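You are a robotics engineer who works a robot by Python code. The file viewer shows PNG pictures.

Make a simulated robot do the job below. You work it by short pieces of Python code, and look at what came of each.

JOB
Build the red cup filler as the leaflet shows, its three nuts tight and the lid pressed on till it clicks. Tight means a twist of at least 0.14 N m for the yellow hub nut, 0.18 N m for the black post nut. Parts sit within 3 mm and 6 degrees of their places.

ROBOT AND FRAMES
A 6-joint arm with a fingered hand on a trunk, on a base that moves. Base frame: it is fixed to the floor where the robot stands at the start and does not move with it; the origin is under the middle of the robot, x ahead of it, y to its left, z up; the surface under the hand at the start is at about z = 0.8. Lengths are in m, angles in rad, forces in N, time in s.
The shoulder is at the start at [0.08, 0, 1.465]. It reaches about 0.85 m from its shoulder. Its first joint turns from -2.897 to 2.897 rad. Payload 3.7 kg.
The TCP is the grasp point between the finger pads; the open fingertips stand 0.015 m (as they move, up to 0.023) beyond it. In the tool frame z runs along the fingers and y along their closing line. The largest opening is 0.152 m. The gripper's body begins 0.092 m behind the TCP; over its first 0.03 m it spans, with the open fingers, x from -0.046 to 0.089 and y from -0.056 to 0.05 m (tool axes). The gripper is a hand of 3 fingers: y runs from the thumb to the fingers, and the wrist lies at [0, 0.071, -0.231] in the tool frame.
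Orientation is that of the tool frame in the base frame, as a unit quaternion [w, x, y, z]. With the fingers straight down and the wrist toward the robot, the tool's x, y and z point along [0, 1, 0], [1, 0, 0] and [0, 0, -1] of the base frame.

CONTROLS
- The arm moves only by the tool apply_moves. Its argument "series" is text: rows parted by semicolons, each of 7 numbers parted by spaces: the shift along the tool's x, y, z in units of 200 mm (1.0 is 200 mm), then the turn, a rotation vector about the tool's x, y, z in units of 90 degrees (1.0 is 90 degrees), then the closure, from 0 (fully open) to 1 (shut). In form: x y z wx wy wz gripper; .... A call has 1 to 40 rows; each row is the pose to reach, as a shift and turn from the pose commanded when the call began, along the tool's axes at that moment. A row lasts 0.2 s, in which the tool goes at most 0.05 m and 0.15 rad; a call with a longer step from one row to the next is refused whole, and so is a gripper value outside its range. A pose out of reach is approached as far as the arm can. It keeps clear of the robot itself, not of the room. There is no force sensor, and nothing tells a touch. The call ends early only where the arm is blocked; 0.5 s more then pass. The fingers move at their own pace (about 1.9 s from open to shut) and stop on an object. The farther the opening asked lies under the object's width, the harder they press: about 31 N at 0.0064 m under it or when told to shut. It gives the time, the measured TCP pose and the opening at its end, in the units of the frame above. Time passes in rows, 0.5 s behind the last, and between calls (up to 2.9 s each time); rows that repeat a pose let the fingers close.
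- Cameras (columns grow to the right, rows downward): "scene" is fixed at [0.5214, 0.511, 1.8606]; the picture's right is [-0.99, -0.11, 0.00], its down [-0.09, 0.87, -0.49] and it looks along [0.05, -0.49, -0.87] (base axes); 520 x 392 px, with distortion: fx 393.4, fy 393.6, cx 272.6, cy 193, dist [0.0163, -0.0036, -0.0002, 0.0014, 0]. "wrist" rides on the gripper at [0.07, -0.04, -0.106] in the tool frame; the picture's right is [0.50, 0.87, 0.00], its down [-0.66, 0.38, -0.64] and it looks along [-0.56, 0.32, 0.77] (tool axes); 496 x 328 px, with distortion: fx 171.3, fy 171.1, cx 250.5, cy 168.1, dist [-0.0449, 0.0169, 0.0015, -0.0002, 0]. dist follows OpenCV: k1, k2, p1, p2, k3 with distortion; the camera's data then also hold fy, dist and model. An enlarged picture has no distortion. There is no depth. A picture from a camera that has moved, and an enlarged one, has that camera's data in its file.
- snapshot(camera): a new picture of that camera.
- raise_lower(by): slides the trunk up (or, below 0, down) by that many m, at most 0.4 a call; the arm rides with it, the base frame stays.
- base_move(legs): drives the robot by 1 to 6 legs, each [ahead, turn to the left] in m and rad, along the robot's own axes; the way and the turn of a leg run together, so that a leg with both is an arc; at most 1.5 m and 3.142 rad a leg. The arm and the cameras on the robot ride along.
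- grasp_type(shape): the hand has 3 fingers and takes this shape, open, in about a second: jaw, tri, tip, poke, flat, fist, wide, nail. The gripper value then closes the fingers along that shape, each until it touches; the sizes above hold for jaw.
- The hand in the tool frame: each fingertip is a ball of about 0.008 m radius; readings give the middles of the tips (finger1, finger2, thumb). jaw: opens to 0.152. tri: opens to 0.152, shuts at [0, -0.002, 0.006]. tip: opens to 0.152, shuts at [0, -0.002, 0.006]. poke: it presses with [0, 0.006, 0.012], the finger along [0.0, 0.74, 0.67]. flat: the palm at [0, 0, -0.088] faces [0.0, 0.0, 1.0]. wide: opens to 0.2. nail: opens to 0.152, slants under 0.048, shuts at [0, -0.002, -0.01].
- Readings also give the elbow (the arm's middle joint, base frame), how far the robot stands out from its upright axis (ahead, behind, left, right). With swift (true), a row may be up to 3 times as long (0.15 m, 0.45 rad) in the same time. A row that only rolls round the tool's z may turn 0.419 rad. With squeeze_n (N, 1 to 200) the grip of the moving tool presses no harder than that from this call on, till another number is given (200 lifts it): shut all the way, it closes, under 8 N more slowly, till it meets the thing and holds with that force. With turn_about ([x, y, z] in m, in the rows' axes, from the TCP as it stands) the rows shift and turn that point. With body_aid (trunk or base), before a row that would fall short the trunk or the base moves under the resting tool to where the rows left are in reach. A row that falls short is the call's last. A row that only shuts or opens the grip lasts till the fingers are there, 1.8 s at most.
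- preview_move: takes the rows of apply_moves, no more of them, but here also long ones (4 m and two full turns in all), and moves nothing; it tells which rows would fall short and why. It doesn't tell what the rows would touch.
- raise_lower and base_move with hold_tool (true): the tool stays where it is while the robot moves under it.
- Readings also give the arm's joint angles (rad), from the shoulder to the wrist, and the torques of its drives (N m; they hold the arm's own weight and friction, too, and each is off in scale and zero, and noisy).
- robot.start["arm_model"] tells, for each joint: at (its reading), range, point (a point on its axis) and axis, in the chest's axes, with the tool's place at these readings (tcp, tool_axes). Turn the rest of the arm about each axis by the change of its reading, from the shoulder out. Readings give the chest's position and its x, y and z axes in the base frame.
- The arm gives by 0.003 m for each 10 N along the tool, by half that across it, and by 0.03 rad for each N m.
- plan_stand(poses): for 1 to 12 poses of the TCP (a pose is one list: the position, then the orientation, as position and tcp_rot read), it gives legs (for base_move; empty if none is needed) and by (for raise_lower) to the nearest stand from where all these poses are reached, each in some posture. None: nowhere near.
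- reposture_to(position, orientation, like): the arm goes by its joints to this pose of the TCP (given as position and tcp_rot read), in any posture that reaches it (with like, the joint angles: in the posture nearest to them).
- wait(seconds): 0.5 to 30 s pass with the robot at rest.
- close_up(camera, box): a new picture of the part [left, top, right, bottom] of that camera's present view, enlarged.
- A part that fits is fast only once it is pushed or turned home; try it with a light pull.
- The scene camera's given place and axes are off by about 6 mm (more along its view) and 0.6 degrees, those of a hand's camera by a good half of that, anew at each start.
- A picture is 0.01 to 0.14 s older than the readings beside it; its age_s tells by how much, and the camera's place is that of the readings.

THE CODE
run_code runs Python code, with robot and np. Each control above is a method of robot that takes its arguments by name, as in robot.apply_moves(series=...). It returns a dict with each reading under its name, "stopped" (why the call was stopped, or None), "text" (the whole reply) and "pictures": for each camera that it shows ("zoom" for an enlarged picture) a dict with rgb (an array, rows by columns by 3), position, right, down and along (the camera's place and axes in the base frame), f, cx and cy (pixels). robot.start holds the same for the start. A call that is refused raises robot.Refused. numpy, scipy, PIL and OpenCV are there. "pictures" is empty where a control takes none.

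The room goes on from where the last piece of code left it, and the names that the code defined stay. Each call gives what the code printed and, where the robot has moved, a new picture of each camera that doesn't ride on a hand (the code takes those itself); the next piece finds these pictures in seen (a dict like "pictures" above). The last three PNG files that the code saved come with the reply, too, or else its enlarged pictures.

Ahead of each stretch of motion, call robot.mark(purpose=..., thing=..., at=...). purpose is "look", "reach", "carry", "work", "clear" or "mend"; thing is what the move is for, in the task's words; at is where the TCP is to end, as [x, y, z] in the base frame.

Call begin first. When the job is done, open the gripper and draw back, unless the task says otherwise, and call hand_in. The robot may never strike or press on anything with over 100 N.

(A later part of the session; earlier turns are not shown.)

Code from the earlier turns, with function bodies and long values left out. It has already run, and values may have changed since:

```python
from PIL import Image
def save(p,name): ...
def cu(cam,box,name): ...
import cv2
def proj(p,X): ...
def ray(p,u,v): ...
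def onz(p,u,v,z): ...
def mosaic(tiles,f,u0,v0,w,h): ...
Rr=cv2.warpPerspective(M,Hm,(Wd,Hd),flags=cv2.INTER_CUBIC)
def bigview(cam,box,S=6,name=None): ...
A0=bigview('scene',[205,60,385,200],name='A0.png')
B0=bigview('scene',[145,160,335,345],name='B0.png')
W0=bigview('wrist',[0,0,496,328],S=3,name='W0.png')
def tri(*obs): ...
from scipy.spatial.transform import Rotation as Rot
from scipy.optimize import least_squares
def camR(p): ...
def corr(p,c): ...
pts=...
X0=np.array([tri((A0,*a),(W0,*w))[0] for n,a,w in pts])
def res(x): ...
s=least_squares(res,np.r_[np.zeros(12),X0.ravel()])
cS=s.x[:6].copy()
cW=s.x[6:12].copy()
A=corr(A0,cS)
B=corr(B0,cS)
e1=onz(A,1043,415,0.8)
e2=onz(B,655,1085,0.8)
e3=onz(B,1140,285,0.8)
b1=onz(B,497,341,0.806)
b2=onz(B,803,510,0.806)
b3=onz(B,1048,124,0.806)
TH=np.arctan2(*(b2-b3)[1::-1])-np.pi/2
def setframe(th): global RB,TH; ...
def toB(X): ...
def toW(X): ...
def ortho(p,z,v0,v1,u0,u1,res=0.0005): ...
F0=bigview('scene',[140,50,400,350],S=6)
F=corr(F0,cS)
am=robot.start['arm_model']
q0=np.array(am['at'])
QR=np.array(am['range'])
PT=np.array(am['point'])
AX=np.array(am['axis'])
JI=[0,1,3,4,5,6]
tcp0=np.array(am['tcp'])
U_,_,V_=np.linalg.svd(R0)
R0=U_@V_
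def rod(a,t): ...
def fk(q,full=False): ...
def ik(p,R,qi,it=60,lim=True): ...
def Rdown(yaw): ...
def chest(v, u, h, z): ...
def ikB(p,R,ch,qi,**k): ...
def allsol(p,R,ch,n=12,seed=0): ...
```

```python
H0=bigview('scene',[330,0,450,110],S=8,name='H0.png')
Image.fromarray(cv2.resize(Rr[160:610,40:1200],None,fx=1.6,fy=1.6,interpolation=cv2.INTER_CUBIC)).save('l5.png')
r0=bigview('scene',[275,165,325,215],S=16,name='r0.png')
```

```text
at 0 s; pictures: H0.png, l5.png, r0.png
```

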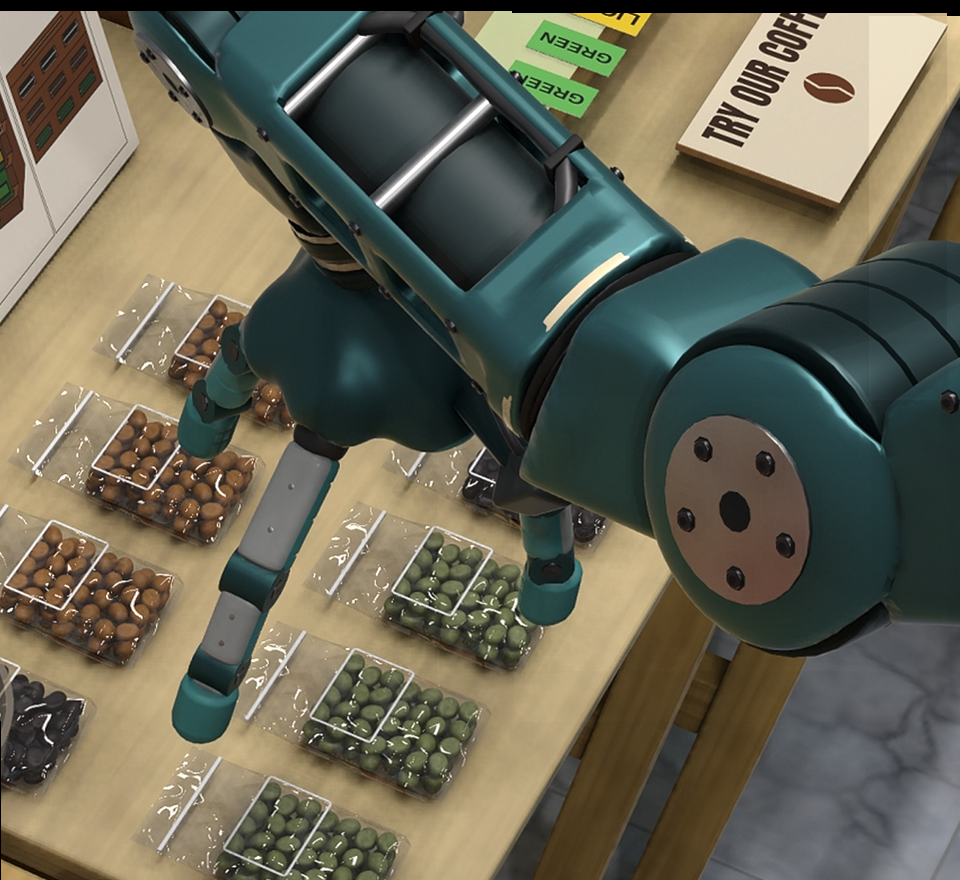

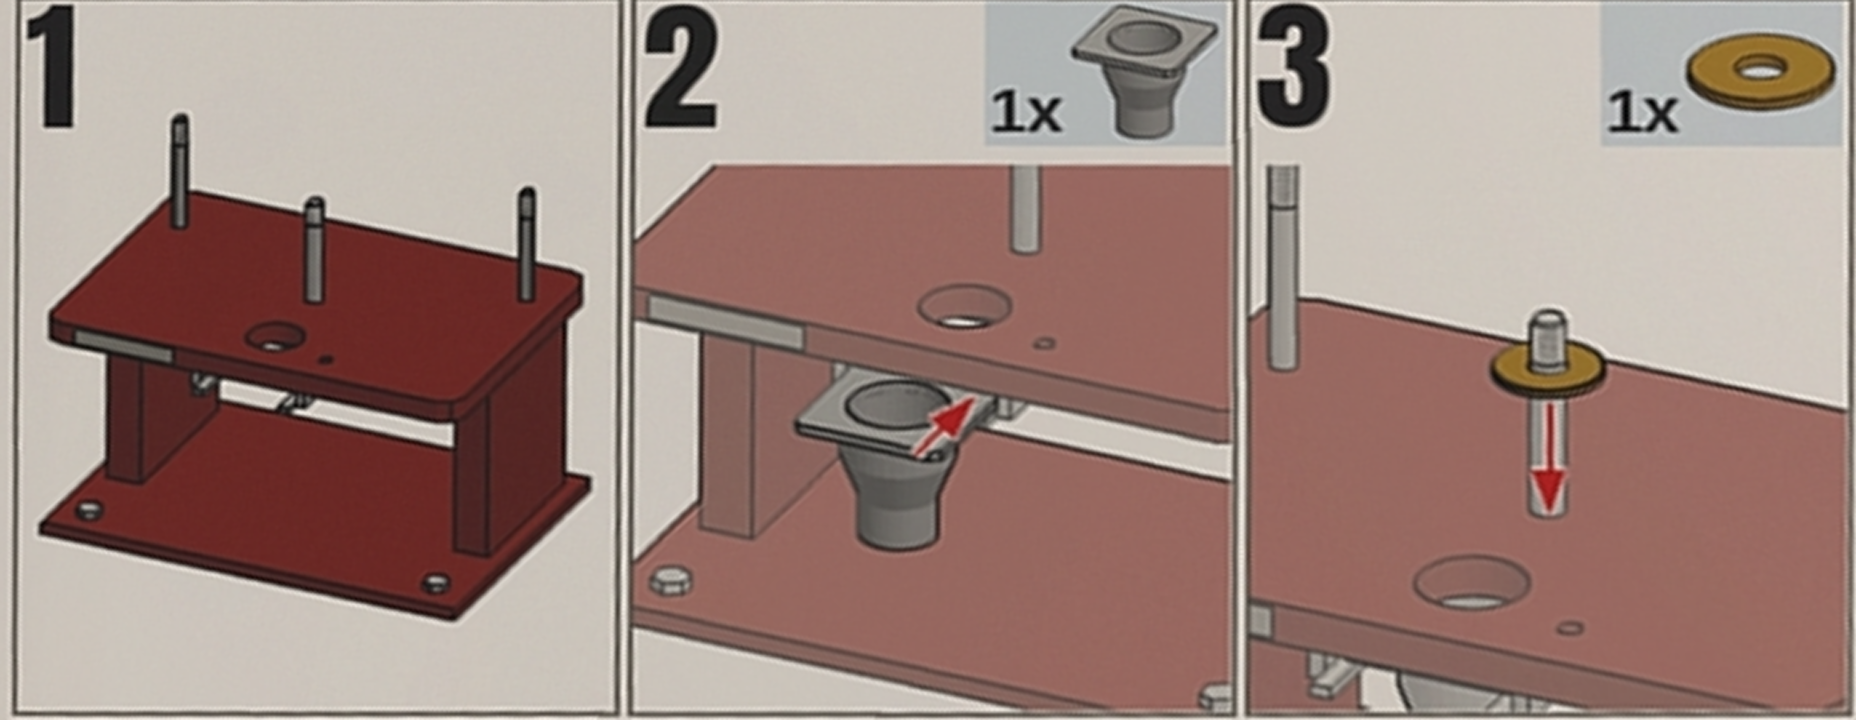

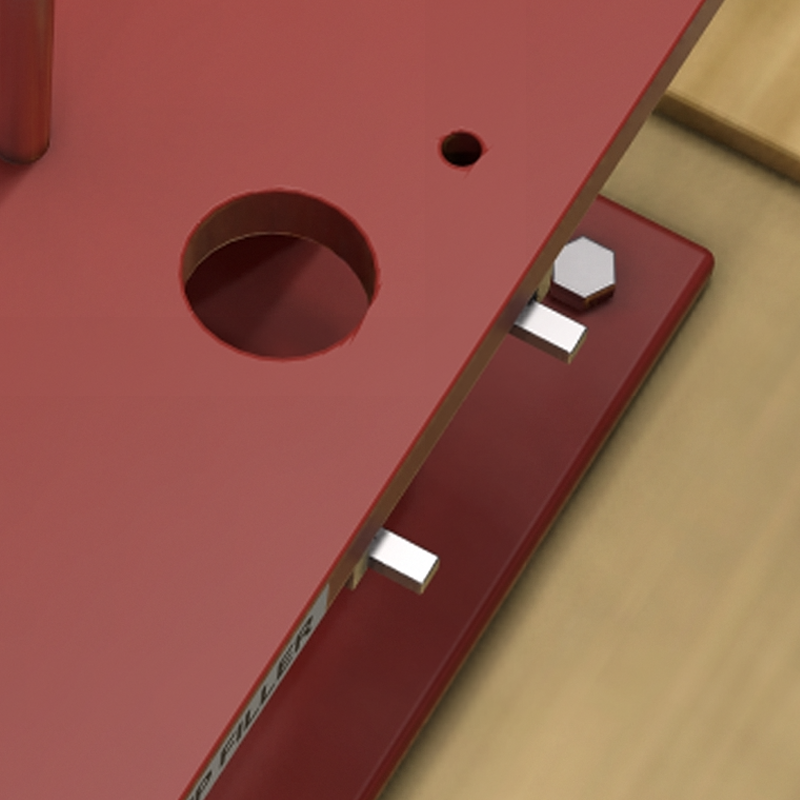

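```python
r0c=corr(r0,cS);Wc=corr(W0,cW)
def oz(p,u,v,z): return toB(onz(p,u,v,z))
def pj(p,X): return proj(p,toW(np.atleast_2d(X)))
def onplane(p,u,v,ax,val):
    d=toB(ray(p,u,v));c=toB(p['position']);return c+d*(val-c[ax])/d[ax]
def triB(*o):
    X,r=tri(*o);return toB(X),r
for z in (0.944,0.947,0.95):
    print(z)
    print(' front edge',oz(r0c,700,12,z),oz(r0c,325,587,z),' left edge',oz(B,492,216,z),oz(B,783,378,z),' right',oz(A,420,418,z),oz(A,705,560,z),' back',oz(A,385,430,z),oz(A,120,780,z))
    print(' hole',oz(r0c,279,275,z),'pin',oz(r0c,462,149,z),'dia',np.linalg.norm(oz(r0c,179,272,z)-oz(r0c,379,278,z)),np.linalg.norm(oz(r0c,441,149,z)-oz(r0c,483,149,z)))
    print(' posts',oz(A,452,472,z),oz(A,428,682,z),oz(A,204,806,z))
for z in (0.92,0.925,0.93):
    print(z,'rails',oz(r0c,586,326,z),oz(r0c,570,349,z),oz(r0c,439,557,z),oz(r0c,421,581,z),oz(r0c,532,299,z),oz(r0c,383,529,z))
print('spout')
for z in (0.86,0.865,0.87): print(z,oz(A,543,404,z),oz(A,634,448,z),oz(A,561,463,z),'|',oz(Wc,1338,264,z),oz(Wc,1342,130,z),oz(Wc,1490,52,z))
```

```text
0.944
 front edge [0.4513 0.116  0.944 ] [0.4515 0.2466 0.944 ]  left edge [0.614  0.3251 0.944 ] [0.4645 0.3258 0.944 ]  right [0.6184 0.0717 0.944 ] [0.4617 0.074  0.944 ]  back [0.6291 0.0867 0.944 ] [0.6287 0.3129 0.944 ]
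 hole [0.4873 0.1991 0.944 ] pin [0.473  0.1614 0.944 ] dia 0.03360956986251112 0.007140638614865179
 posts [0.5887 0.0915 0.944 ] [0.5381 0.1985 0.944 ] [0.5897 0.3046 0.944 ]
0.947
 front edge [0.4507 0.1179 0.947 ] [0.4509 0.248  0.947 ]  left edge [0.6128 0.3263 0.947 ] [0.4638 0.327  0.947 ]  right [0.6172 0.0737 0.947 ] [0.461 0.076 0.947]  back [0.6279 0.0887 0.947 ] [0.6275 0.3141 0.947 ]
 hole [0.4865 0.2007 0.947 ] pin [0.4723 0.1632 0.947 ] dia 0.03349910048961404 0.007117168458207451
 posts [0.5876 0.0935 0.947 ] [0.5372 0.2001 0.947 ] [0.5886 0.3058 0.947 ]
0.95
 front edge [0.45   0.1198 0.95  ] [0.4502 0.2495 0.95  ]  left edge [0.6116 0.3275 0.95  ] [0.4631 0.3282 0.95  ]  right [0.616  0.0758 0.95  ] [0.4603 0.078  0.95  ]  back [0.6267 0.0906 0.95  ] [0.6263 0.3153 0.95  ]
 hole [0.4858 0.2023 0.95  ] pin [0.4716 0.1649 0.95  ] dia 0.033388631116716895 0.007093698301549866
 posts [0.5865 0.0954 0.95  ] [0.5363 0.2017 0.95  ] [0.5875 0.3071 0.95  ]
0.92 rails [0.4432 0.1678 0.92  ] [0.4434 0.1732 0.92  ] [0.443  0.2201 0.92  ] [0.4434 0.2257 0.92  ] [0.4537 0.1679 0.92  ] [0.4537 0.2204 0.92  ]
0.925 rails [0.4422 0.1706 0.925 ] [0.4424 0.176  0.925 ] [0.442  0.2226 0.925 ] [0.4424 0.2282 0.925 ] [0.4526 0.1707 0.925 ] [0.4526 0.2228 0.925 ]
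0.93 rails [0.4412 0.1734 0.93  ] [0.4414 0.1787 0.93  ] [0.441  0.2251 0.93  ] [0.4414 0.2306 0.93  ] [0.4516 0.1734 0.93  ] [0.4516 0.2253 0.93  ]
spout
0.86 [ 0.6006 -0.0266  0.86  ] [ 0.5454 -0.0261  0.86  ] [0.5734 0.0023 0.86  ] | [ 0.6011 -0.0245  0.86  ] [ 0.5444 -0.0244  0.86  ] [0.5468 0.0163 0.86  ]
0.865 [ 0.5988 -0.023   0.865 ] [ 0.5439 -0.0225  0.865 ] [0.5718 0.0057 0.865 ] | [ 0.5969 -0.0281  0.865 ] [ 0.5414 -0.028   0.865 ] [0.5437 0.0119 0.865 ]
0.87 [ 0.5971 -0.0195  0.87  ] [ 0.5425 -0.019   0.87  ] [0.5702 0.0091 0.87  ] | [ 0.5927 -0.0317  0.87  ] [ 0.5384 -0.0316  0.87  ] [0.5407 0.0074 0.87  ]
at 0 s; pictures: none, as the robot has not moved
```

```python
def yawrange(d,dz,fam=-1,margin=0.03):
    # TCP at horizontal distance d from shoulder axis, dz below the shoulder
    ok=[];q=np.array([0,0.6,0,1.2,-0.6,-1.5,-2.0]) if fam<0 else np.array([0,0.6,0,1.2,0.6,-1.5,2.0])
    for y in range(130,-60,-5) if fam<0 else range(230,420,5):
        q2,e=ik(np.array([0.08+d,0,-dz]),Rdown(y),q,it=25)
        if e<2e-4 and np.all((q2[JI]>QR[JI,0]+margin)&(q2[JI]<QR[JI,1]-margin)): ok.append(y);q=q2
    q=np.array([0,0.6,0,1.2,-0.6,-1.5,-2.0])
    for y in range(135,200,5):
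        q2,e=ik(np.array([0.08+d,0,-dz]),Rdown(y),q,it=25)
        if e<2e-4 and np.all((q2[JI]>QR[JI,0]+margin)&(q2[JI]<QR[JI,1]-margin)): ok.append(y);q=q2
    return (min(ok),max(ok)) if ok else None
ds=[0.25,0.3,0.35,0.4,0.45,0.5,0.55,0.6,0.63,0.66]
print('      ',ds)
for dz in (0.25,0.3,0.35,0.4,0.45,0.5,0.55,0.6,0.66):
    print(dz,[yawrange(d,dz) for d in ds])
```

```text
[0.25, 0.3, 0.35, 0.4, 0.45, 0.5, 0.55, 0.6, 0.63, 0.66]
0.25 [None, None, None, None, None, (135, 165), (110, 165), (90, 165), (115, 165), (145, 170)]
0.3 [None, None, None, None, (135, 165), (115, 165), (95, 165), (95, 165), (120, 170), (150, 170)]
0.35 [None, (165, 165), (145, 165), (130, 165), (115, 165), (105, 165), (80, 165), (100, 170), (125, 170), (160, 170)]
0.4 [(130, 145), (125, 165), (120, 165), (110, 165), (100, 165), (90, 170), (70, 170), (110, 170), (135, 170), None]
0.45 [(115, 170), (110, 170), (105, 170), (100, 170), (90, 170), (70, 170), (85, 170), (125, 170), (160, 170), None]
0.5 [(100, 170), (95, 170), (90, 170), (85, 170), (75, 170), (-55, 170), (100, 170), (145, 170), None, None]
0.55 [(85, 170), (85, 170), (75, 170), (65, 170), (-55, 170), (85, 170), (125, 170), None, None, None]
0.6 [(70, 170), (65, 170), (-55, 170), (-55, 170), (70, 170), (110, 170), (165, 175), None, None, None]
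0.66 [(-55, 175), (-55, 175), (-55, 175), (70, 175), (115, 175), None, None, None, None, None]
at 0 s; pictures: none, as the robot has not moved
```

```python
def Rtilt(yaw,alpha,az=0):
    # fingers lean toward azimuth az by alpha (hand body is back toward the robot)
    a=np.radians(az);axis=np.array([np.sin(a),-np.cos(a),0])
    return Rot.from_rotvec(axis*np.radians(alpha)).as_matrix()@Rdown(yaw)
print(Rtilt(60,21)[:,2])
ch0=chest(0,0,-np.degrees(TH),1.4655)
for yaw in (60,180,300):
  for al in (0,10,21):
    print('yaw',yaw,'al',al)
    for nm,p in [('pick',[0.546,0.003,0.857]),('lift',[0.48,0.003,0.90]),('pre',[0.37,0.2,0.925]),('in',[0.425,0.2,0.925])]:
        print('   ',nm,[np.round(o,2).tolist() for o in allsol(p,Rtilt(yaw,al),ch0,n=8)])
for yaw in (60,90,120,150,180):
  for al in (50,70,85):
    print('push',yaw,al,[np.round(o,2).tolist() for o in allsol([0.45,0.2,0.91],Rtilt(yaw,al),ch0,n=8)])
```

```text
[ 0.3584  0.     -0.9336]
yaw 60 al 0
    pick []
    lift [[0.36, 0.46, 0.0, 1.07, -0.6, -1.91, -1.07]]
    pre []
    in []
yaw 60 al 10
    pick [[0.37, 0.67, 0.0, 0.52, -0.58, -1.48, -0.79]]
    lift [[0.36, 0.32, 0.0, 1.31, -0.6, -1.85, -1.02]]
    pre []
    in []
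yaw 60 al 21
    pick [[0.36, 0.43, 0.0, 0.94, -0.59, -1.47, -0.77]]
    lift [[0.35, 0.18, 0.0, 1.49, -0.59, -1.73, -0.93]]
    pre []
    in []
yaw 180 al 0
    pick []
    lift []
    pre [[-0.2, -0.05, 0.0, 1.87, -0.41, -1.26, -2.5]]
    in [[-0.1, 0.09, 0.0, 1.72, -0.36, -1.2, -2.58]]
yaw 180 al 10
    pick [[0.52, 0.22, 0.0, 1.22, 0.12, -0.57, 2.99]]
    lift [[0.54, 0.0, 0.0, 1.67, 0.11, -0.8, 3.0]]
    pre [[-0.29, -0.14, 0.0, 1.91, -0.6, -1.12, -2.33]]
    in [[-0.17, -0.01, 0.0, 1.78, -0.52, -1.05, -2.45]]
yaw 180 al 21
    pick [[0.53, 0.12, 0.0, 1.26, 0.26, -0.33, 2.85]]
    lift [[0.55, -0.11, 0.0, 1.69, 0.21, -0.53, 2.91]]
    pre [[-0.41, -0.22, 0.0, 1.89, -0.88, -1.01, -2.07]]
    in [[-0.25, -0.1, 0.0, 1.78, -0.79, -0.9, -2.21], [-0.25, -0.1, 0.0, 1.78, 2.36, 0.9, 0.93]]
yaw 300 al 0
    pick []
    lift [[0.64, 0.5, 0.0, 1.01, 0.55, -1.96, 0.94]]
    pre [[0.13, 0.15, 0.0, 1.64, 0.72, -1.88, 1.55]]
    in [[0.17, 0.31, 0.0, 1.41, 0.7, -1.85, 1.47]]
yaw 300 al 10
    pick [[0.63, 0.79, 0.0, 0.26, 0.54, -1.42, 0.61]]
    lift [[0.66, 0.35, 0.0, 1.27, 0.56, -1.92, 0.88]]
    pre [[0.09, 0.04, 0.0, 1.79, 0.64, -1.76, 1.48]]
    in [[0.14, 0.19, 0.0, 1.59, 0.64, -1.76, 1.42]]
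yaw 300 al 21
    pick [[0.65, 0.47, 0.0, 0.87, 0.57, -1.53, 0.64]]
    lift [[0.69, 0.21, 0.0, 1.45, 0.58, -1.81, 0.78]]
    pre [[0.03, -0.08, 0.0, 1.9, 0.55, -1.59, 1.41]]
    in [[0.1, 0.07, 0.0, 1.73, 0.56, -1.61, 1.35]]
push 60 50 [[-0.36, 0.07, 0.0, 1.48, -0.73, -1.68, -0.02]]
push 60 70 [[-0.49, 0.02, 0.0, 1.28, -0.97, -1.49, 0.44]]
push 60 85 [[-0.55, 0.09, 0.0, 0.95, -1.2, -1.42, 0.88]]
push 90 50 [[-0.43, 0.06, 0.0, 1.38, -1.04, -1.62, -0.32]]
push 90 70 [[-0.54, 0.08, 0.0, 1.07, -1.27, -1.58, 0.21]]
push 90 85 [[-0.58, 0.29, 0.0, 0.44, -1.42, -1.62, 0.79]]
push 120 50 [[-0.47, 0.02, 0.0, 1.32, -1.34, -1.47, -0.61]]
push 120 70 [[-0.56, 0.11, 0.0, 0.87, -1.6, -1.6, -0.03]]
push 120 85 []
push 150 50 [[-0.46, -0.05, 0.0, 1.31, -1.61, -1.22, -0.88]]
push 150 70 [[-0.53, 0.11, 0.0, 0.74, -1.94, -1.55, -0.3]]
push 150 85 []
push 180 50 [[-0.39, -0.13, 0.0, 1.37, -1.87, -0.87, -1.13], [-0.39, -0.13, 0.0, 1.37, 1.28, 0.87, 2.01]]
push 180 70 [[-0.45, 0.03, 0.0, 0.79, -2.31, -1.36, -0.62]]
push 180 85 []
at 0 s; pictures: none, as the robot has not moved
```

```python
import time
def quatR(q): return Rot.from_quat([q[1],q[2],q[3],q[0]]).as_matrix()
ST=dict(last=robot.start,g=0.0)
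def meas(r=None):
    r=r or ST['last'];return toB(np.array(r['position'])),RB.T@quatR(r['tcp_rot'])
def curch():
    r=ST['last'];return toB(np.array(r['chest position'])),RB.T@np.array(r['chest axes']).T
def curq(): return np.array(ST['last']['joint angles'])
ST['p'],ST['R']=meas();ST['R']=RB.T@np.array([[0,1,0],[1,0,0],[0,0,-1.]]).T
def rv(R): return Rot.from_matrix(R).as_rotvec()
def ex(v): return Rot.from_rotvec(v).as_matrix()
def fkB(q,ch=None):
    ch=ch or curch();p,R=fk(q);return ch[0]+ch[1]@p,ch[1]@R
def rows_txt(poses):
    p0,R0_=ST['p'],ST['R'];out=[]
    for p,R,g in poses:
        d=R0_.T@(np.asarray(p)-p0)/0.2;w=rv(R0_.T@R)/(np.pi/2)
        out.append(' '.join('%.5f'%x for x in [*d,*w,min(1,max(0,g))]))
    return ';'.join(out)
def report(r=None):
    r=r or ST['last'];p,R=meas(r)
    print('t',r['clock'],'tcp',p,'err mm',(p-ST['p'])*1000,'rot err deg',np.degrees(rv(R@ST['R'].T)).round(2),'w',r['width'],'stop',r['stopped'])
    print('  q',r['joint angles'],'tau',r['joint torques'],'chest',curch()[0],'tips',r['fingertips'])
def run(poses,quiet=False,**kw):
    n=len(poses);k=int(np.ceil(n/40));sz=int(np.ceil(n/k))
    for i in range(0,n,sz):
        ps=poses[i:i+sz]
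        r=robot.apply_moves(series=rows_txt(ps),**kw)
        ST['last']=r;ST['p'],ST['R'],ST['g']=np.array(ps[-1][0],float),ps[-1][1],ps[-1][2]
        if r['stopped']:
            print('STOPPED',r['text']);break
    if not quiet: report()
    return r
def path(wps,v=0.04,w=0.12,acc=0.012,blend=0.02,start=None,vend=None):
    """wps: (p,R,g[,vmax]) ; smooth rows through them with rounded corners"""
    s0=start or (ST['p'],ST['R'],ST['g'])
    P=[np.array(s0[0],float)];Rs=[s0[1]];G=[s0[2]];V=[]
    for wp in wps:
        P.append(np.array(wp[0],float));Rs.append(wp[1] if wp[1] is not None else Rs[-1]);G.append(wp[2] if wp[2] is not None else G[-1]);V.append(wp[3] if len(wp)>3 else v)
    ds=0.0005;pp=[P[0]];qq=[Rot.from_matrix(Rs[0]).as_quat()];gg=[G[0]];vv=[V[0]]
    for i in range(len(V)):
        dr=rv(Rs[i].T@Rs[i+1]);L=max(np.linalg.norm(P[i+1]-P[i]),np.linalg.norm(dr)*v/w,1e-4);n=max(1,int(round(L/ds)))
        t=np.arange(1,n+1)/n
        pp+=list(P[i]+np.outer(t,P[i+1]-P[i]));qq+=list((Rot.from_matrix(Rs[i])*Rot.from_rotvec(np.outer(t,dr))).as_quat());gg+=list(G[i]+t*(G[i+1]-G[i]));vv+=[V[i]]*n
    pp=np.array(pp);qq=np.array(qq);gg=np.array(gg);vv=np.array(vv)
    for i in range(1,len(qq)):
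        if qq[i]@qq[i-1]<0: qq[i]*=-1
    N=len(pp);h=int(blend/ds)
    if h>0 and len(V)>1:
        X=np.c_[pp,qq];C=np.r_[np.zeros((1,7)),np.cumsum(X,0)];idx=np.arange(N);hh=np.minimum(h,np.minimum(idx,N-1-idx))
        X=(C[idx+hh+1]-C[idx-hh])/(2*hh+1)[:,None];pp=X[:,:3];qq=X[:,3:]
    sp=vv.copy();sp[0]=min(sp[0],acc/3);sp[-1]=min(sp[-1],vend or acc/3)
    for i in range(1,N): sp[i]=min(sp[i],np.sqrt(sp[i-1]**2+2*acc*ds))
    for i in range(N-2,-1,-1): sp[i]=min(sp[i],np.sqrt(sp[i+1]**2+2*acc*ds))
    T=np.r_[0,np.cumsum(ds/((sp[1:]+sp[:-1])/2))];n=max(1,int(np.ceil(T[-1])))
    ts=np.arange(1,n+1)*T[-1]/n;out=[]
    for t in ts:
        x=np.interp(t,T,np.arange(N));i=min(int(x),N-2);f=x-i
        out.append((pp[i]*(1-f)+pp[i+1]*f,Rot.from_quat(qq[i]*(1-f)+qq[i+1]*f).as_matrix(),float(gg[i]*(1-f)+gg[i+1]*f)))
    return out
def ikpath(poses,ch=None,q=None,verbose=True):
    ch=ch or curch();q=curq() if q is None else q;Q=[];worst=0;mm=9;step=0
    for p,R,g in poses:
        q2,e=ikB(p,R,ch,q);step=max(step,np.abs(q2-q).max());q=q2;Q.append(q);worst=max(worst,e)
        mm=min(mm,(q-QR[:,0])[JI].min(),(QR[:,1]-q)[JI].min())
    if verbose: print('rows',len(poses),'ik err',round(worst,5),'limit margin',round(mm,3),'max step',round(step,2),'end q',np.round(q,2))
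    return Q
def gw(w): return 1-w/0.152
Rg=Rtilt(300,21)
pg=np.array([0.5455,0.003,0.862]);ph=pg-0.055*Rg[:,2]
for al,pm in [(21,[0.50,-0.12,0.96]),(30,[0.50,-0.12,0.96]),(35,[0.52,-0.12,0.96])]:
    ps=path([(pm,Rtilt(-15,al,-20),0.5),(ph,Rg,gw(0.034))],blend=0.06)
    ikpath(ps)
```

```text
rows 17 ik err 0.05748 limit margin 0.0 max step 0.16 end q [ 0.66  0.35  0.    1.29  0.58 -1.78  0.79]
rows 17 ik err 0.04321 limit margin 0.0 max step 0.16 end q [ 0.66  0.35  0.    1.29  0.58 -1.78  0.79]
rows 18 ik err 0.0311 limit margin 0.0 max step 0.14 end q [ 0.66  0.35  0.    1.29  0.58 -1.78  0.79]
at 0 s; pictures: none, as the robot has not moved
```

```python
def jpath(p,R,g,qseed=None,via=None,v=0.04,w=0.125,bump=None,start=None,ch=None,q=None,gfrac=1.0):
    p0,R0_,g0=start or (ST['p'],ST['R'],ST['g']);ch=ch or curch()
    qa,e=ikB(p0,R0_,ch,curq() if q is None else q,lim=False);qb,e2=ikB(p,R,ch,qa if qseed is None else np.array(qseed))
    assert e2<1e-3,e2
    ts=np.linspace(0,1,200);PP=[fkB(qa+(qb-qa)*t+(0 if bump is None else np.array(bump)*np.sin(np.pi*t)),ch) for t in ts]
    wps=[(PP[i][0],PP[i][1],g0+(g-g0)*min(1,ts[i]/gfrac)) for i in range(10,190,10)]+[(np.array(p),R,g)]
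    return wps
FD=np.array([[0.866,0.5,0],[-0.866,0.5,0],[0,-1,0]])
def handpts(p,R,g):
    rho=0.008+0.076*(1-g);S=[]
    for d in FD:
        kn=0.047+(rho-0.023)*0.4
        ch_=[(rho,0.006),(rho,-0.012),(kn,-0.042),(0.036,-0.09)]
        for (a,b),(c,e) in zip(ch_[:-1],ch_[1:]):
            for t in (0,0.33,0.66): S.append([*(d*(a+(c-a)*t)+[0,0,b+(e-b)*t]),0.009 if b>0 else 0.011])
    for z in (-0.105,-0.125):
        for a in np.arange(0,360,45): S.append([0.036*np.cos(np.radians(a)),0.036*np.sin(np.radians(a)),z,0.014])
    S+=[[0.072,-0.04,-0.11,0.018],[0.05,-0.03,-0.125,0.015],[0,0.01,-0.155,0.035],[0,0.035,-0.188,0.04]]
    S=np.array(S);S[:,:3]=p+S[:,:3]@R.T;return S
def armpts(q,ch):
    _,_,ps,_=fk(q,True);ps=ch[0]+ps@ch[1].T;S=[]
    for a,b,r in [(1,2,0.065),(2,3,0.055),(3,4,0.05)]:
        for t in np.linspace(0,1,6): S.append([*(ps[a]+(ps[b]-ps[a])*t),r])
    return np.array(S)
OBS={'table':('b',[0.376,-1.2,0.74],[0.93,1.4,0.8]),'tray':('b',[0.395,-0.2,0.8],[0.695,0.05,0.806]),
 'deck':('b',[0.450,0.076,0.936],[0.627,0.327,0.95]),'legR':('b',[0.47,0.088,0.8],[0.615,0.105,0.94]),'legL':('b',[0.47,0.298,0.8],[0.615,0.315,0.94]),
 'postR':('c',[0.587,0.095],0.004,0.95,1.025),'postL':('c',[0.587,0.307],0.004,0.95,1.025),'postC':('c',[0.536,0.2015],0.005,0.95,1.02),
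 'hopper':('c',[0.605,-0.145],0.062,0.85,0.915),'pin':('c',[0.655,0.013],0.008,0.8,0.885),'sp1':('c',[0.49,-0.043],0.01,0.8,0.866),'sp2':('c',[0.49,0.017],0.01,0.8,0.866),
 'cup1':('c',[0.415,0.302],0.021,0.8,0.84),'cup2':('c',[0.415,0.402],0.021,0.8,0.84),'cup3':('c',[0.483,0.366],0.021,0.8,0.84),'cup4':('c',[0.48,0.425],0.021,0.8,0.84),'cup5':('c',[0.547,0.378],0.021,0.8,0.84),
 'wall':('b',[0.94,-1,0],[1.2,1.4,2])}
def dist(S,o):
    X=S[:,:3]
    if o[0]=='b':
        d=np.maximum(np.array(o[1])-X,X-np.array(o[2]))
    elif o[0]=='c':
        d=np.c_[np.linalg.norm(X[:,:2]-o[1],axis=1)-o[2],np.maximum(o[3]-X[:,2],X[:,2]-o[4])]
    elif o[0]=='r':
        d=np.abs((X-o[1])@o[2])-o[3]
    return np.linalg.norm(np.maximum(d,0),axis=1)+np.minimum(d.max(1),0)-S[:,3]
def check(poses,ch=None,q=None,th=0.02,chs=None):
    ch=ch or curch();Q=ikpath(poses,ch,q);res={}
    for i,((p,R,g),qq) in enumerate(zip(poses,Q)):
        S=np.r_[handpts(p,R,g),armpts(qq,ch)]
        for n,o in OBS.items():
            d=dist(S,o);j=d.argmin()
            if n not in res or d[j]<res[n][0]: res[n]=(d[j],i,'fing' if j<27 else 'palm' if j<43 else 'cam' if j<45 else 'arm')
    print('  near:',{n:(round(v[0]*1000,1),v[1],v[2]) for n,v in res.items() if v[0]<th})
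    return Q
wps=jpath(ph,Rg,gw(0.034),qseed=[0.66,0.35,0,1.29,0.58,-1.78,0.79],bump=[0,0,0,0.0,0,0.12,0],gfrac=0.6)
ps=path(wps,blend=0.01);Q=check(ps)
for p,R,g in ps: print(p,R[:,2].round(2),round(g,2))
```

```text
rows 18 ik err 1e-05 limit margin 0.007 max step 0.12 end q [ 0.66  0.35  0.    1.29  0.58 -1.78  0.79]
  near: {'hopper': (np.float64(-6.9), 9, 'fing')}
[ 0.4763 -0.2367  0.9849] [ 0.02 -0.   -1.  ] 0.02
[ 0.4873 -0.2312  0.9787] [ 0.08 -0.01 -1.  ] 0.07
[ 0.5036 -0.2221  0.9706] [ 0.16 -0.03 -0.99] 0.14
[ 0.5218 -0.2103  0.9627] [ 0.25 -0.04 -0.97] 0.23
[ 0.5381 -0.1975  0.9564] [ 0.33 -0.06 -0.94] 0.31
[ 0.5518 -0.1842  0.9515] [ 0.39 -0.07 -0.92] 0.4
[ 0.5627 -0.1701  0.9476] [ 0.45 -0.08 -0.89] 0.48
[ 0.5708 -0.1554  0.9441] [ 0.49 -0.1  -0.87] 0.57
[ 0.5759 -0.1401  0.9407] [ 0.51 -0.11 -0.85] 0.65
[ 0.578  -0.1241  0.9372] [ 0.53 -0.11 -0.84] 0.73
[ 0.5771 -0.1072  0.9335] [ 0.53 -0.11 -0.84] 0.78
[ 0.5735 -0.0895  0.9295] [ 0.52 -0.11 -0.85] 0.78
[ 0.5671 -0.0709  0.9254] [ 0.5  -0.1  -0.86] 0.78
[ 0.5583 -0.0514  0.9214] [ 0.47 -0.08 -0.88] 0.78
[ 0.5473 -0.0311  0.9177] [ 0.43 -0.06 -0.9 ] 0.78
[ 0.5364 -0.0136  0.9154] [ 0.4  -0.03 -0.92] 0.78
[ 0.5291 -0.0022  0.914 ] [ 0.37 -0.01 -0.93] 0.78
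[0.5258 0.003  0.9133] [ 0.36  0.   -0.93] 0.78
at 0 s; pictures: none, as the robot has not moved
```

```python
ph=pg-0.07*Rg[:,2]
wps=jpath(ph,Rg,gw(0.034),qseed=[0.66,0.35,0,1.29,0.58,-1.78,0.79],bump=[0,-0.06,0,0.22,0,0.10,0],gfrac=0.6)
ps=path(wps,blend=0.01);Q=check(ps,th=0.04)
for p,R,g in ps: print(p,R[:,2].round(2),round(g,2))
print(robot.preview_move(series=rows_txt(ps))['text'])
```

```text
rows 19 ik err 1e-05 limit margin 0.004 max step 0.13 end q [ 0.66  0.33  0.    1.37  0.59 -1.84  0.83]
  near: {'deck': (np.float64(21.6), 18, 'fing'), 'legR': (np.float64(36.2), 18, 'fing'), 'hopper': (np.float64(30.5), 14, 'fing')}
[ 0.4763 -0.2376  0.9866] [ 0.03 -0.01 -1.  ] 0.02
[ 0.4874 -0.234   0.9839] [ 0.08 -0.02 -1.  ] 0.06
[ 0.5041 -0.2279  0.9813] [ 0.17 -0.04 -0.98] 0.12
[ 0.5227 -0.2197  0.9802] [ 0.27 -0.07 -0.96] 0.19
[ 0.5398 -0.2101  0.9809] [ 0.36 -0.09 -0.93] 0.26
[ 0.555  -0.1992  0.9829] [ 0.44 -0.11 -0.89] 0.34
[ 0.5678 -0.1868  0.9855] [ 0.51 -0.12 -0.85] 0.42
[ 0.5778 -0.173   0.9878] [ 0.56 -0.14 -0.81] 0.5
[ 0.5846 -0.1579  0.989 ] [ 0.6  -0.15 -0.78] 0.59
[ 0.5879 -0.1414  0.988 ] [ 0.63 -0.15 -0.76] 0.67
[ 0.5878 -0.1241  0.9847] [ 0.63 -0.16 -0.76] 0.76
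[ 0.5844 -0.1059  0.9788] [ 0.63 -0.15 -0.77] 0.78
[ 0.5781 -0.0873  0.9709] [ 0.6  -0.14 -0.79] 0.78
[ 0.5692 -0.0682  0.9615] [ 0.57 -0.12 -0.81] 0.78
[ 0.5581 -0.0488  0.9516] [ 0.52 -0.1  -0.85] 0.78
[ 0.5451 -0.0293  0.9418] [ 0.47 -0.06 -0.88] 0.78
[ 0.5324 -0.0127  0.9343] [ 0.41 -0.03 -0.91] 0.78
[ 0.5242 -0.0019  0.9295] [ 0.37 -0.01 -0.93] 0.78
[0.5204 0.003  0.9274] [ 0.36  0.   -0.93] 0.78
every row is in reach
fingertips at the last pose, as now bent (base frame): [[0.547, -0.25, 0.951], [0.409, -0.267, 0.906], [0.47, -0.135, 0.906]]
at 0 s; pictures: scene
```

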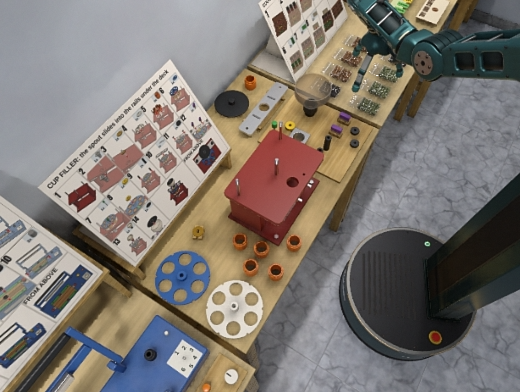

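```python
def mark(purpose,thing,at): robot.mark(purpose=purpose,thing=thing,at=[round(float(x),4) for x in toW(np.array(at,float))])
VW={}
def look(name,box=(0,0,496,328),S=3,cam='wrist'):
    p=bigview(cam,list(box),S=S,name=name+'.png');p['tool']=meas();p['cmd']=(ST['p'].copy(),ST['R'].copy());p['cam']=cam;p['tips']=np.array(ST['last']['fingertips']);VW[name]=p
    return p
W0['tool']=meas(robot.start);W0['cam']='wrist';VW['W0']=W0
mark('reach','spout',pg)
run(ps)
W1=look('W1')
S1=look('S1',(240,60,360,170),S=8,cam='scene')
```

```text
t 4.2 tcp [0.5193 0.0033 0.9262] err mm [-1.1348  0.259  -1.1506] rot err deg [-0.05 -0.09 -0.27] w 0.0331 stop None
  q [0.661, 0.328, 0.0, 1.381, 0.59, -1.833, 0.833] tau [0.05, 8.39, 0.09, 3.14, 0.35, 0.09, -0.14] chest [-0.0002  0.0004  1.4655] tips [[0.0221, 0.0129, 0.006], [-0.0224, 0.0125, 0.0053], [-0.0004, -0.0246, 0.0061]]
at 4 s; pictures: scene, W1.png, S1.png
```

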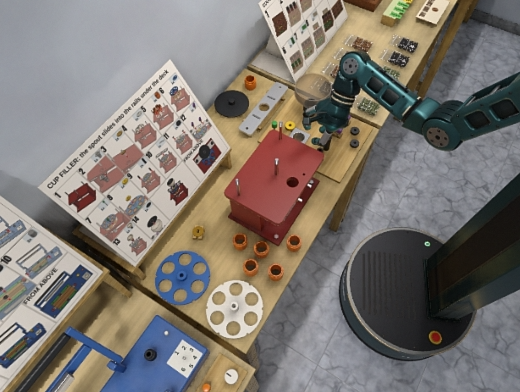

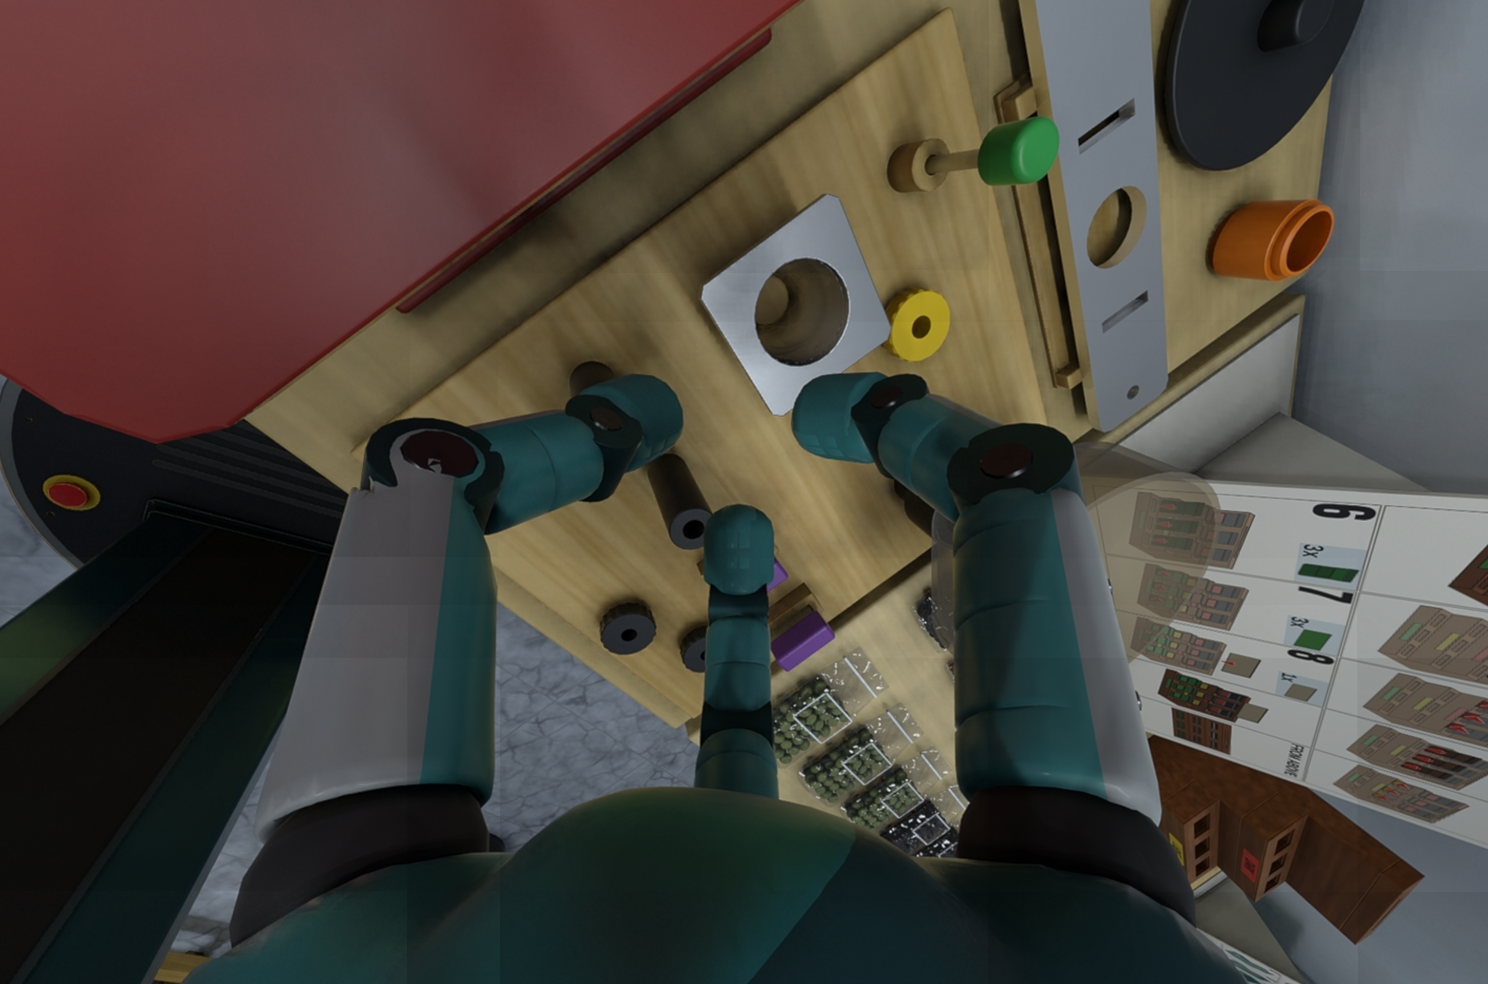

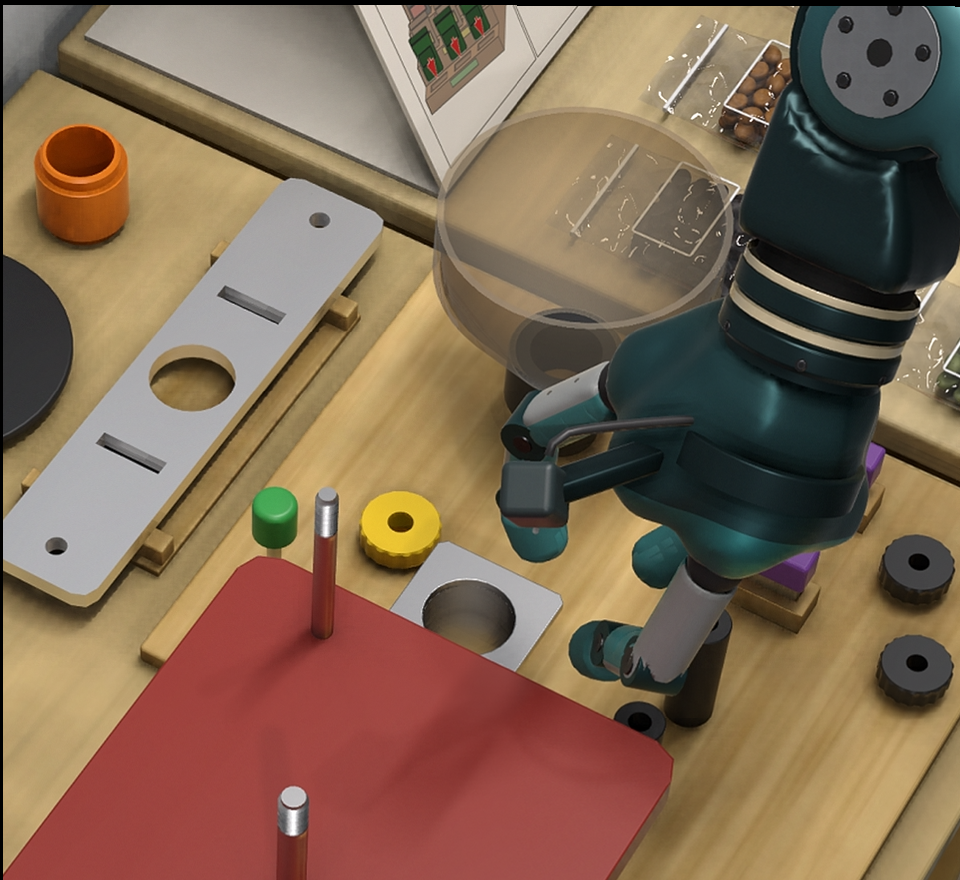

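```python
from scipy.ndimage import map_coordinates,gaussian_filter
for nm,p in [('A0',A0),('B0',B0),('F0',F0),('r0',r0)]: p['cam']='scene';VW[nm]=p
PV={}
def cv(n):
    p=VW[n];c=cS if p['cam']=='scene' else cW+PV.get(n,0)
    return corr(p,c)
def raysB(p,uv):
    uv=np.atleast_2d(uv);d=p['along']+np.outer((uv[:,0]-p['cx'])/p['f'],p['right'])+np.outer((uv[:,1]-p['cy'])/p['f'],p['down'])
    return toB(p['position']),toB(d)
def circ(c,r,a=None,R=None):
    a=np.radians(np.arange(0,360,5)) if a is None else a
    L=np.stack([r*np.cos(a),r*np.sin(a),0*a],1)
    return np.array(c)+(L if R is None else L@R.T)
def edges(n,X,N,rng=5,sign=0,th=4,sig=0.8):
    """search image edges near 3D points X along 3D directions N"""
    p=cv(n);uv=pj(p,X);T=np.gradient(uv,axis=0);nn=np.c_[T[:,1],-T[:,0]];nn/=np.linalg.norm(nn,axis=1)[:,None]
    s_=np.sign(((pj(p,X+N*1e-4)-uv)*nn).sum(1));nn*=s_[:,None]
    key='sm%g'%sig
    if key not in VW[n]: VW[n][key]=gaussian_filter(VW[n]['rgb'].astype(np.float32),(sig,sig,0))
    im=VW[n][key];ts=np.arange(-rng,rng+0.01,0.25);out=[]
    for q,d in zip(uv,nn):
        P=q+np.outer(ts,d)
        if P.min()<6 or P[:,0].max()>im.shape[1]-6 or P[:,1].max()>im.shape[0]-6: continue
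        I=np.stack([map_coordinates(im[...,k],[P[:,1],P[:,0]],order=1) for k in range(3)],1)
        G=(I[4:]-I[:-4]);m=np.linalg.norm(G,axis=1)/1.73
        if sign: m=m*(np.sign(G.sum(1))==sign)
        j=m.argmax()
        if m[j]<th or j==0 or j==len(m)-1: continue
        lo,hi=max(0,j-3),min(len(m),j+4);w=np.maximum(m[lo:hi]-0.6*m[j],0);out.append(q+d*(ts[2:-2][lo:hi]@w/w.sum()))
    return np.array(out).reshape(-1,2)
def cedges(n,c,r,a0=0,a1=360,step=4,R=None,**k):
    a=np.radians(np.arange(a0,a1,step));X=circ(c,r,a,R);return edges(n,X,(X-np.array(c))/r,**k)
def cres(p,uv,c,r,R=None):
    o,d=raysB(p,uv);R=np.eye(3) if R is None else R
    o2=(o-c)@R;d2=d@R;X=o2+d2*(-o2[2]/d2[:,2])[:,None];a=np.arctan2(X[:,1],X[:,0])
    Y=pj(p,circ(c,r,a,R));T=pj(p,circ(c,r,a+1e-3,R))-Y;T/=np.linalg.norm(T,axis=1)[:,None]
    return (uv-Y)[:,0]*T[:,1]-(uv-Y)[:,1]*T[:,0]
def show(items,name='s.png',size=480):
    ims=[]
    for it in items:
        n,cen,half=it[:3];p=cv(n)
        if len(cen)==3: uv=pj(p,cen)[0];half=half*p['f']/((toW(np.array(cen))-p['position'])@p['along'])
        else: uv=np.array(cen,float)
        k=size/2/half;Mx=np.array([[k,0,size/2-k*uv[0]],[0,k,size/2-k*uv[1]]])
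        im=cv2.warpAffine(p['rgb'],Mx,(size,size),flags=cv2.INTER_CUBIC)
        im=(255*(im/255.)**0.75).astype(np.uint8)
        for X in (it[3] if len(it)>3 else []):
            X=np.atleast_2d(X);col=(0,255,0) if X.shape[1]==3 else (255,0,255)
            U=pj(p,X) if X.shape[1]==3 else X
            for q in U:
                q=Mx@np.r_[q,1];cv2.circle(im,(int(round(q[0]*8)),int(round(q[1]*8))),8,col,-1,cv2.LINE_AA,3)
        cv2.putText(im,'%s (%.0f,%.0f) k=%.2f'%(n,uv[0],uv[1],k),(4,14),0,0.45,(255,255,0),1);ims.append(im)
    cols=min(3,len(ims))
    while len(ims)%cols: ims.append(np.zeros_like(ims[0]))
    Image.fromarray(np.vstack([np.hstack(ims[i:i+cols]) for i in range(0,len(ims),cols)])).save(name)
PTS={'traycorner':[('A0',1008,401),('W0',722,67)],'tablecorner':[('A0',1043,415),('W0',678,36)],'bnutR':[('A0',898,420),('W0',892,82)],
'ynut':[('A0',510,391),('W0',1201,331),('W1',923,326)],'bh1':[('A0',252,408),('W0',1376,406)],'bh2':[('A0',450,164),('W0',1021,548),('W1',1133,392)],
'spacerR':[('A0',739,466),('W0',1286,12),('W1',692,528)],'bnutL':[('A0',897,497),('W1',628,634)],'tray2':[('A0',316,488),('W1',951,8)],'bp':[('B0',1048,124),('W1',397,306)]}
CIR={}
def BA(verbose=True):
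    global cS,cW
    names=list(PTS);cn=list(CIR)
    wv=sorted({o[0] for k in names for o in PTS[k] if VW[o[0]]['cam']=='wrist'}|{n for k in cn for n in CIR[k]['obs'] if VW[n]['cam']=='wrist'})
    X0=[triB(*[(cv(n),u,v) for n,u,v in PTS[k]])[0] for k in names]
    x0=np.r_[cS,cW,np.concatenate([PV.get(n,np.zeros(6)) for n in wv]),np.ravel(X0),np.ravel([[*CIR[k]['c'],CIR[k]['r']] for k in cn])]
    a=12+6*len(wv);b=a+3*len(names)
    def res(x):
        cam={}
        def C(n):
            if n not in cam: cam[n]=corr(VW[n],x[:6] if VW[n]['cam']=='scene' else x[6:12]+x[12+6*wv.index(n):18+6*wv.index(n)])
            return cam[n]
        r=[x[:3]/0.005,x[3:6]/0.008,x[6:9]/0.003,x[9:12]/0.005,x[12:a]/np.tile([0.0004]*3+[0.0015]*3,len(wv))]
        for i,k in enumerate(names):
            for n,u,v in PTS[k]: r.append((pj(C(n),x[a+3*i:a+3*i+3])[0]-[u,v])/1.5)
        for i,k in enumerate(cn):
            c=x[b+4*i:b+4*i+4]
            for n,uv in CIR[k]['obs'].items(): r.append(cres(C(n),uv,c[:3],c[3])/0.5*np.sqrt(min(1,8/len(uv))))
        return np.concatenate(r)
    s=least_squares(res,x0,x_scale=1e-3,loss='soft_l1',f_scale=2)
    x=s.x;cS=x[:6].copy();cW=x[6:12].copy()
    for i,n in enumerate(wv): PV[n]=x[12+6*i:18+6*i].copy()
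    for i,k in enumerate(cn): CIR[k]['c']=x[b+4*i:b+4*i+3].copy();CIR[k]['r']=x[b+4*i+3]
    sd=np.sqrt(np.diag(np.linalg.inv(s.jac.T@s.jac)))
    if verbose:
        print('cS',cS*1000,'+-',(sd[:6]*1000).round(1));print('cW',cW*1000,'+-',(sd[6:12]*1000).round(1))
        for n in wv: print(n,(PV[n]*1000).round(2))
        for i,k in enumerate(names): print(k,x[a+3*i:a+3*i+3],[(pj(cv(n),x[a+3*i:a+3*i+3])[0]-[u,v]).round(1).tolist() for n,u,v in PTS[k]])
        for k in cn: print(k,CIR[k]['c'],round(CIR[k]['r']*2000,2),{n:(len(uv),round(float(np.median(np.abs(cres(cv(n),uv,CIR[k]['c'],CIR[k]['r'])))),2)) for n,uv in CIR[k]['obs'].items()})
BA()
for n in ('W0','W1'):
    p,R=VW[n]['tool'];print(R.T@(toB(VW[n]['position'])-p),R.T@toB(VW[n]['along']),R.T@toB(VW[n]['right']))
```

```text
cS [ -2.6146   1.8789   1.3416 -14.0956   1.1569   2.873 ] +- [4.3 4.6 4.9 3.7 3.3 4.8]
cW [-0.1857 -0.1249 -0.8231  0.0232  5.7221 -0.8285] +- [1.6 1.9 2.7 3.8 4.8 4.2]
W0 [-0.01  0.02 -0.06 -0.14  0.12  0.46]
W1 [ 0.01 -0.02  0.05  0.14  0.33 -0.53]
traycorner [ 0.3963 -0.2004  0.8034] [[0.3, 0.1], [0.2, 0.1]]
tablecorner [ 0.3769 -0.2101  0.7929] [[-0.1, -0.0], [-0.1, -0.1]]
bnutR [ 0.4409 -0.1451  0.8178] [[0.5, 0.3], [0.3, 0.3]]
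ynut [ 0.6339 -0.0522  0.8192] [[0.3, -0.1], [0.1, 0.5], [-0.3, -0.3]]
bh1 [0.7503 0.0308 0.8178] [[0.5, 1.1], [0.1, 1.4]]
bh2 [ 0.7485 -0.1818  0.8164] [[-0.0, 0.5], [-0.3, -0.5], [0.8, 0.2]]
spacerR [ 0.4918 -0.04    0.8625] [[0.1, -0.4], [-0.3, -1.0], [1.3, -0.6]]
bnutL [ 0.4193 -0.0969  0.8196] [[0.4, -0.9], [-0.6, -0.8]]
tray2 [0.6992 0.0479 0.8012] [[-0.3, -0.8], [-0.6, -0.1]]
bp [0.4537 0.0792 0.8043] [[-1.9, 0.3], [-0.3, 1.2]]
[ 0.0704 -0.0405 -0.1048] [-0.5564  0.3207  0.7665] [0.4996 0.8663 0.0001]
[ 0.0706 -0.0379 -0.1046] [-0.5573  0.3217  0.7654] [ 0.4992  0.8665 -0.0007]
at 4 s; pictures: none, as the robot has not moved
```

```python
for i in range(3):
    r=robot.snapshot(camera='wrist');print(r.keys());p=r['pictures']['wrist'];print(r['text'][:600],p['position'],p['along'],p['age_s'])
print(W1['position'],ST['last']['position'],ST['last']['pictures'].keys())
pp,RR=fkB(curq());print('fk',pp,np.degrees(rv(RR@ST['R'].T)),'cmd',ST['p'])
print('cam-implied tcp',toB(W1['position'])-VW['W1']['tool'][1]@np.array([0.07,-0.04,-0.106]),toB(W0['position'])-VW['W0']['tool'][1]@np.array([0.07,-0.04,-0.106]),VW['W0']['tool'][0])
```

```text
dict_keys(['stopped', 'text', 'taken', 'pictures'])
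taken [ 0.5031 -0.1542  1.0389] [-0.2593 -0.4947 -0.8294] 0.034
dict_keys(['stopped', 'text', 'taken', 'pictures'])
taken [ 0.5031 -0.1542  1.0389] [-0.2593 -0.4947 -0.8294] 0.034
dict_keys(['stopped', 'text', 'taken', 'pictures'])
taken [ 0.5031 -0.1542  1.0389] [-0.2593 -0.4947 -0.8294] 0.034
[ 0.5031 -0.1542  1.0389] [0.4726, -0.2152, 0.9262] dict_keys([])
fk [0.5194 0.0032 0.9272] [-0.0308 -0.0869 -0.3139] cmd [0.5204 0.003  0.9274]
cam-implied tcp [0.5212 0.0017 0.9254] [ 0.4706 -0.2391  0.9866] [ 0.4712 -0.2392  0.9878]
at 4 s; pictures: none, as the robot has not moved
```

```python
r=robot.wait(seconds=0.5);ST['last']=r;report()
p=robot.snapshot(camera='wrist')['pictures']['wrist'];pp,RR=meas();print(p['position'],p['along'],RR.T@(toB(p['position'])-pp),fkB(curq())[0])
print(r['text'])
```

```text
t 4.8 tcp [0.5198 0.0029 0.9264] err mm [-0.6525 -0.0687 -0.9506] rot err deg [ 0.08 -0.13 -0.13] w 0.0331 stop None
  q [0.661, 0.328, 0.0, 1.381, 0.59, -1.833, 0.831] tau [0.6, 8.91, -0.17, 2.77, 0.25, 0.1, -0.06] chest [0.     0.0004 1.4655] tips [[0.0221, 0.0129, 0.006], [-0.0224, 0.0125, 0.0053], [-0.0004, -0.0246, 0.0061]]
[ 0.5032 -0.1546  1.0391] [-0.258  -0.4952 -0.8295] [ 0.0707 -0.0381 -0.1044] [0.5197 0.0034 0.9273]
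clock: 4.8
position: [0.4729, -0.2157, 0.9264]
tcp_rot: [0.084, 0.982, 0.043, 0.163]
width: 0.0331
shape: jaw
fingertips: [[0.0221, 0.0129, 0.006], [-0.0224, 0.0125, 0.0053], [-0.0004, -0.0246, 0.0061]]
joint angles: [0.661, 0.328, 0.0, 1.381, 0.59, -1.833, 0.831]
joint torques: [0.6, 8.91, -0.17, 2.77, 0.25, 0.1, -0.06]
elbow: [0.1935, -0.089, 1.155]
trunk travel left (down, up): [-0.825, 0.015]
robot x, y, heading: [0.0002, 0.0034, -0.002]
stands out: [0.522, 0.268, 0.304, 0.312]
chest position: [0.0002, 0.0004, 1.4655]
chest axes: [[1.0, 0.0, 0.0], [0.0, 1.0, 0.0001], [0.0, -0.0001, 1.0]]
at 5 s; pictures: scene
```

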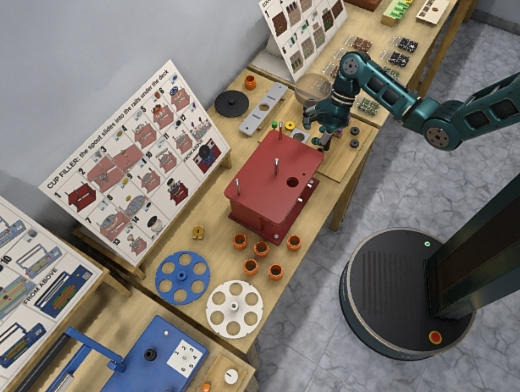

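```python
W1['tool']=meas()
def addc(k,views,c=None,r=None,**kw):
    if k not in CIR: CIR[k]=dict(c=np.array(c,float),r=r,obs={})
    for v in views:
        n,a0,a1=(v,0,360) if isinstance(v,str) else v
        e=cedges(n,CIR[k]['c'],CIR[k]['r'],a0,a1,**kw)
        if len(e)>3: CIR[k]['obs'][n]=e
def showc(ks,name='s.png',m=1.5):
    it=[]
    for k in ks:
        for n,e in CIR[k]['obs'].items(): it.append((n,CIR[k]['c'],CIR[k]['r']*m,[circ(CIR[k]['c'],CIR[k]['r'],np.radians(np.arange(0,360,15))),e]))
    show(it,name,size=400)
print(triB((cv('W1'),802,311),(cv('S1'),469,617)))
c,_=triB((cv('W1'),802,311),(cv('S1'),469,617))
addc('spouthole',['W1',('S1',130,400),('W0',170,400)],c,0.018,rng=7)
showc(['spouthole'])
def rot_pts(X,R,p): return p+np.asarray(X)@R.T
def sphere_sil(n,c,r):
    o=toB(cv(n)['position']);d=c-o;L=np.linalg.norm(d);d/=L;a=np.cross(d,[0,0,1.]);a/=np.linalg.norm(a);b=np.cross(d,a)
    return circ(c-d*r*r/L,r*np.sqrt(1-r*r/L/L),np.radians(np.arange(0,360,12)),np.stack([a,b,d],1))
W0['tips']=np.array(robot.start['fingertips'])
it=[]
for n in ('W0','W1'):
    p,R=VW[n]['tool'];p=toB(VW[n]['position'])-R@np.array([0.0696,-0.0402,-0.106])
    for t in VW[n]['tips']: it.append((n,p+R@t,0.02,[sphere_sil(n,p+R@t,0.008),p+R@t]))
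show(it,'t.png',size=400)
```

```text
(array([0.5717, 0.0066, 0.8638]), [0.1, 0.1])
at 5 s; pictures: s.png, t.png
```

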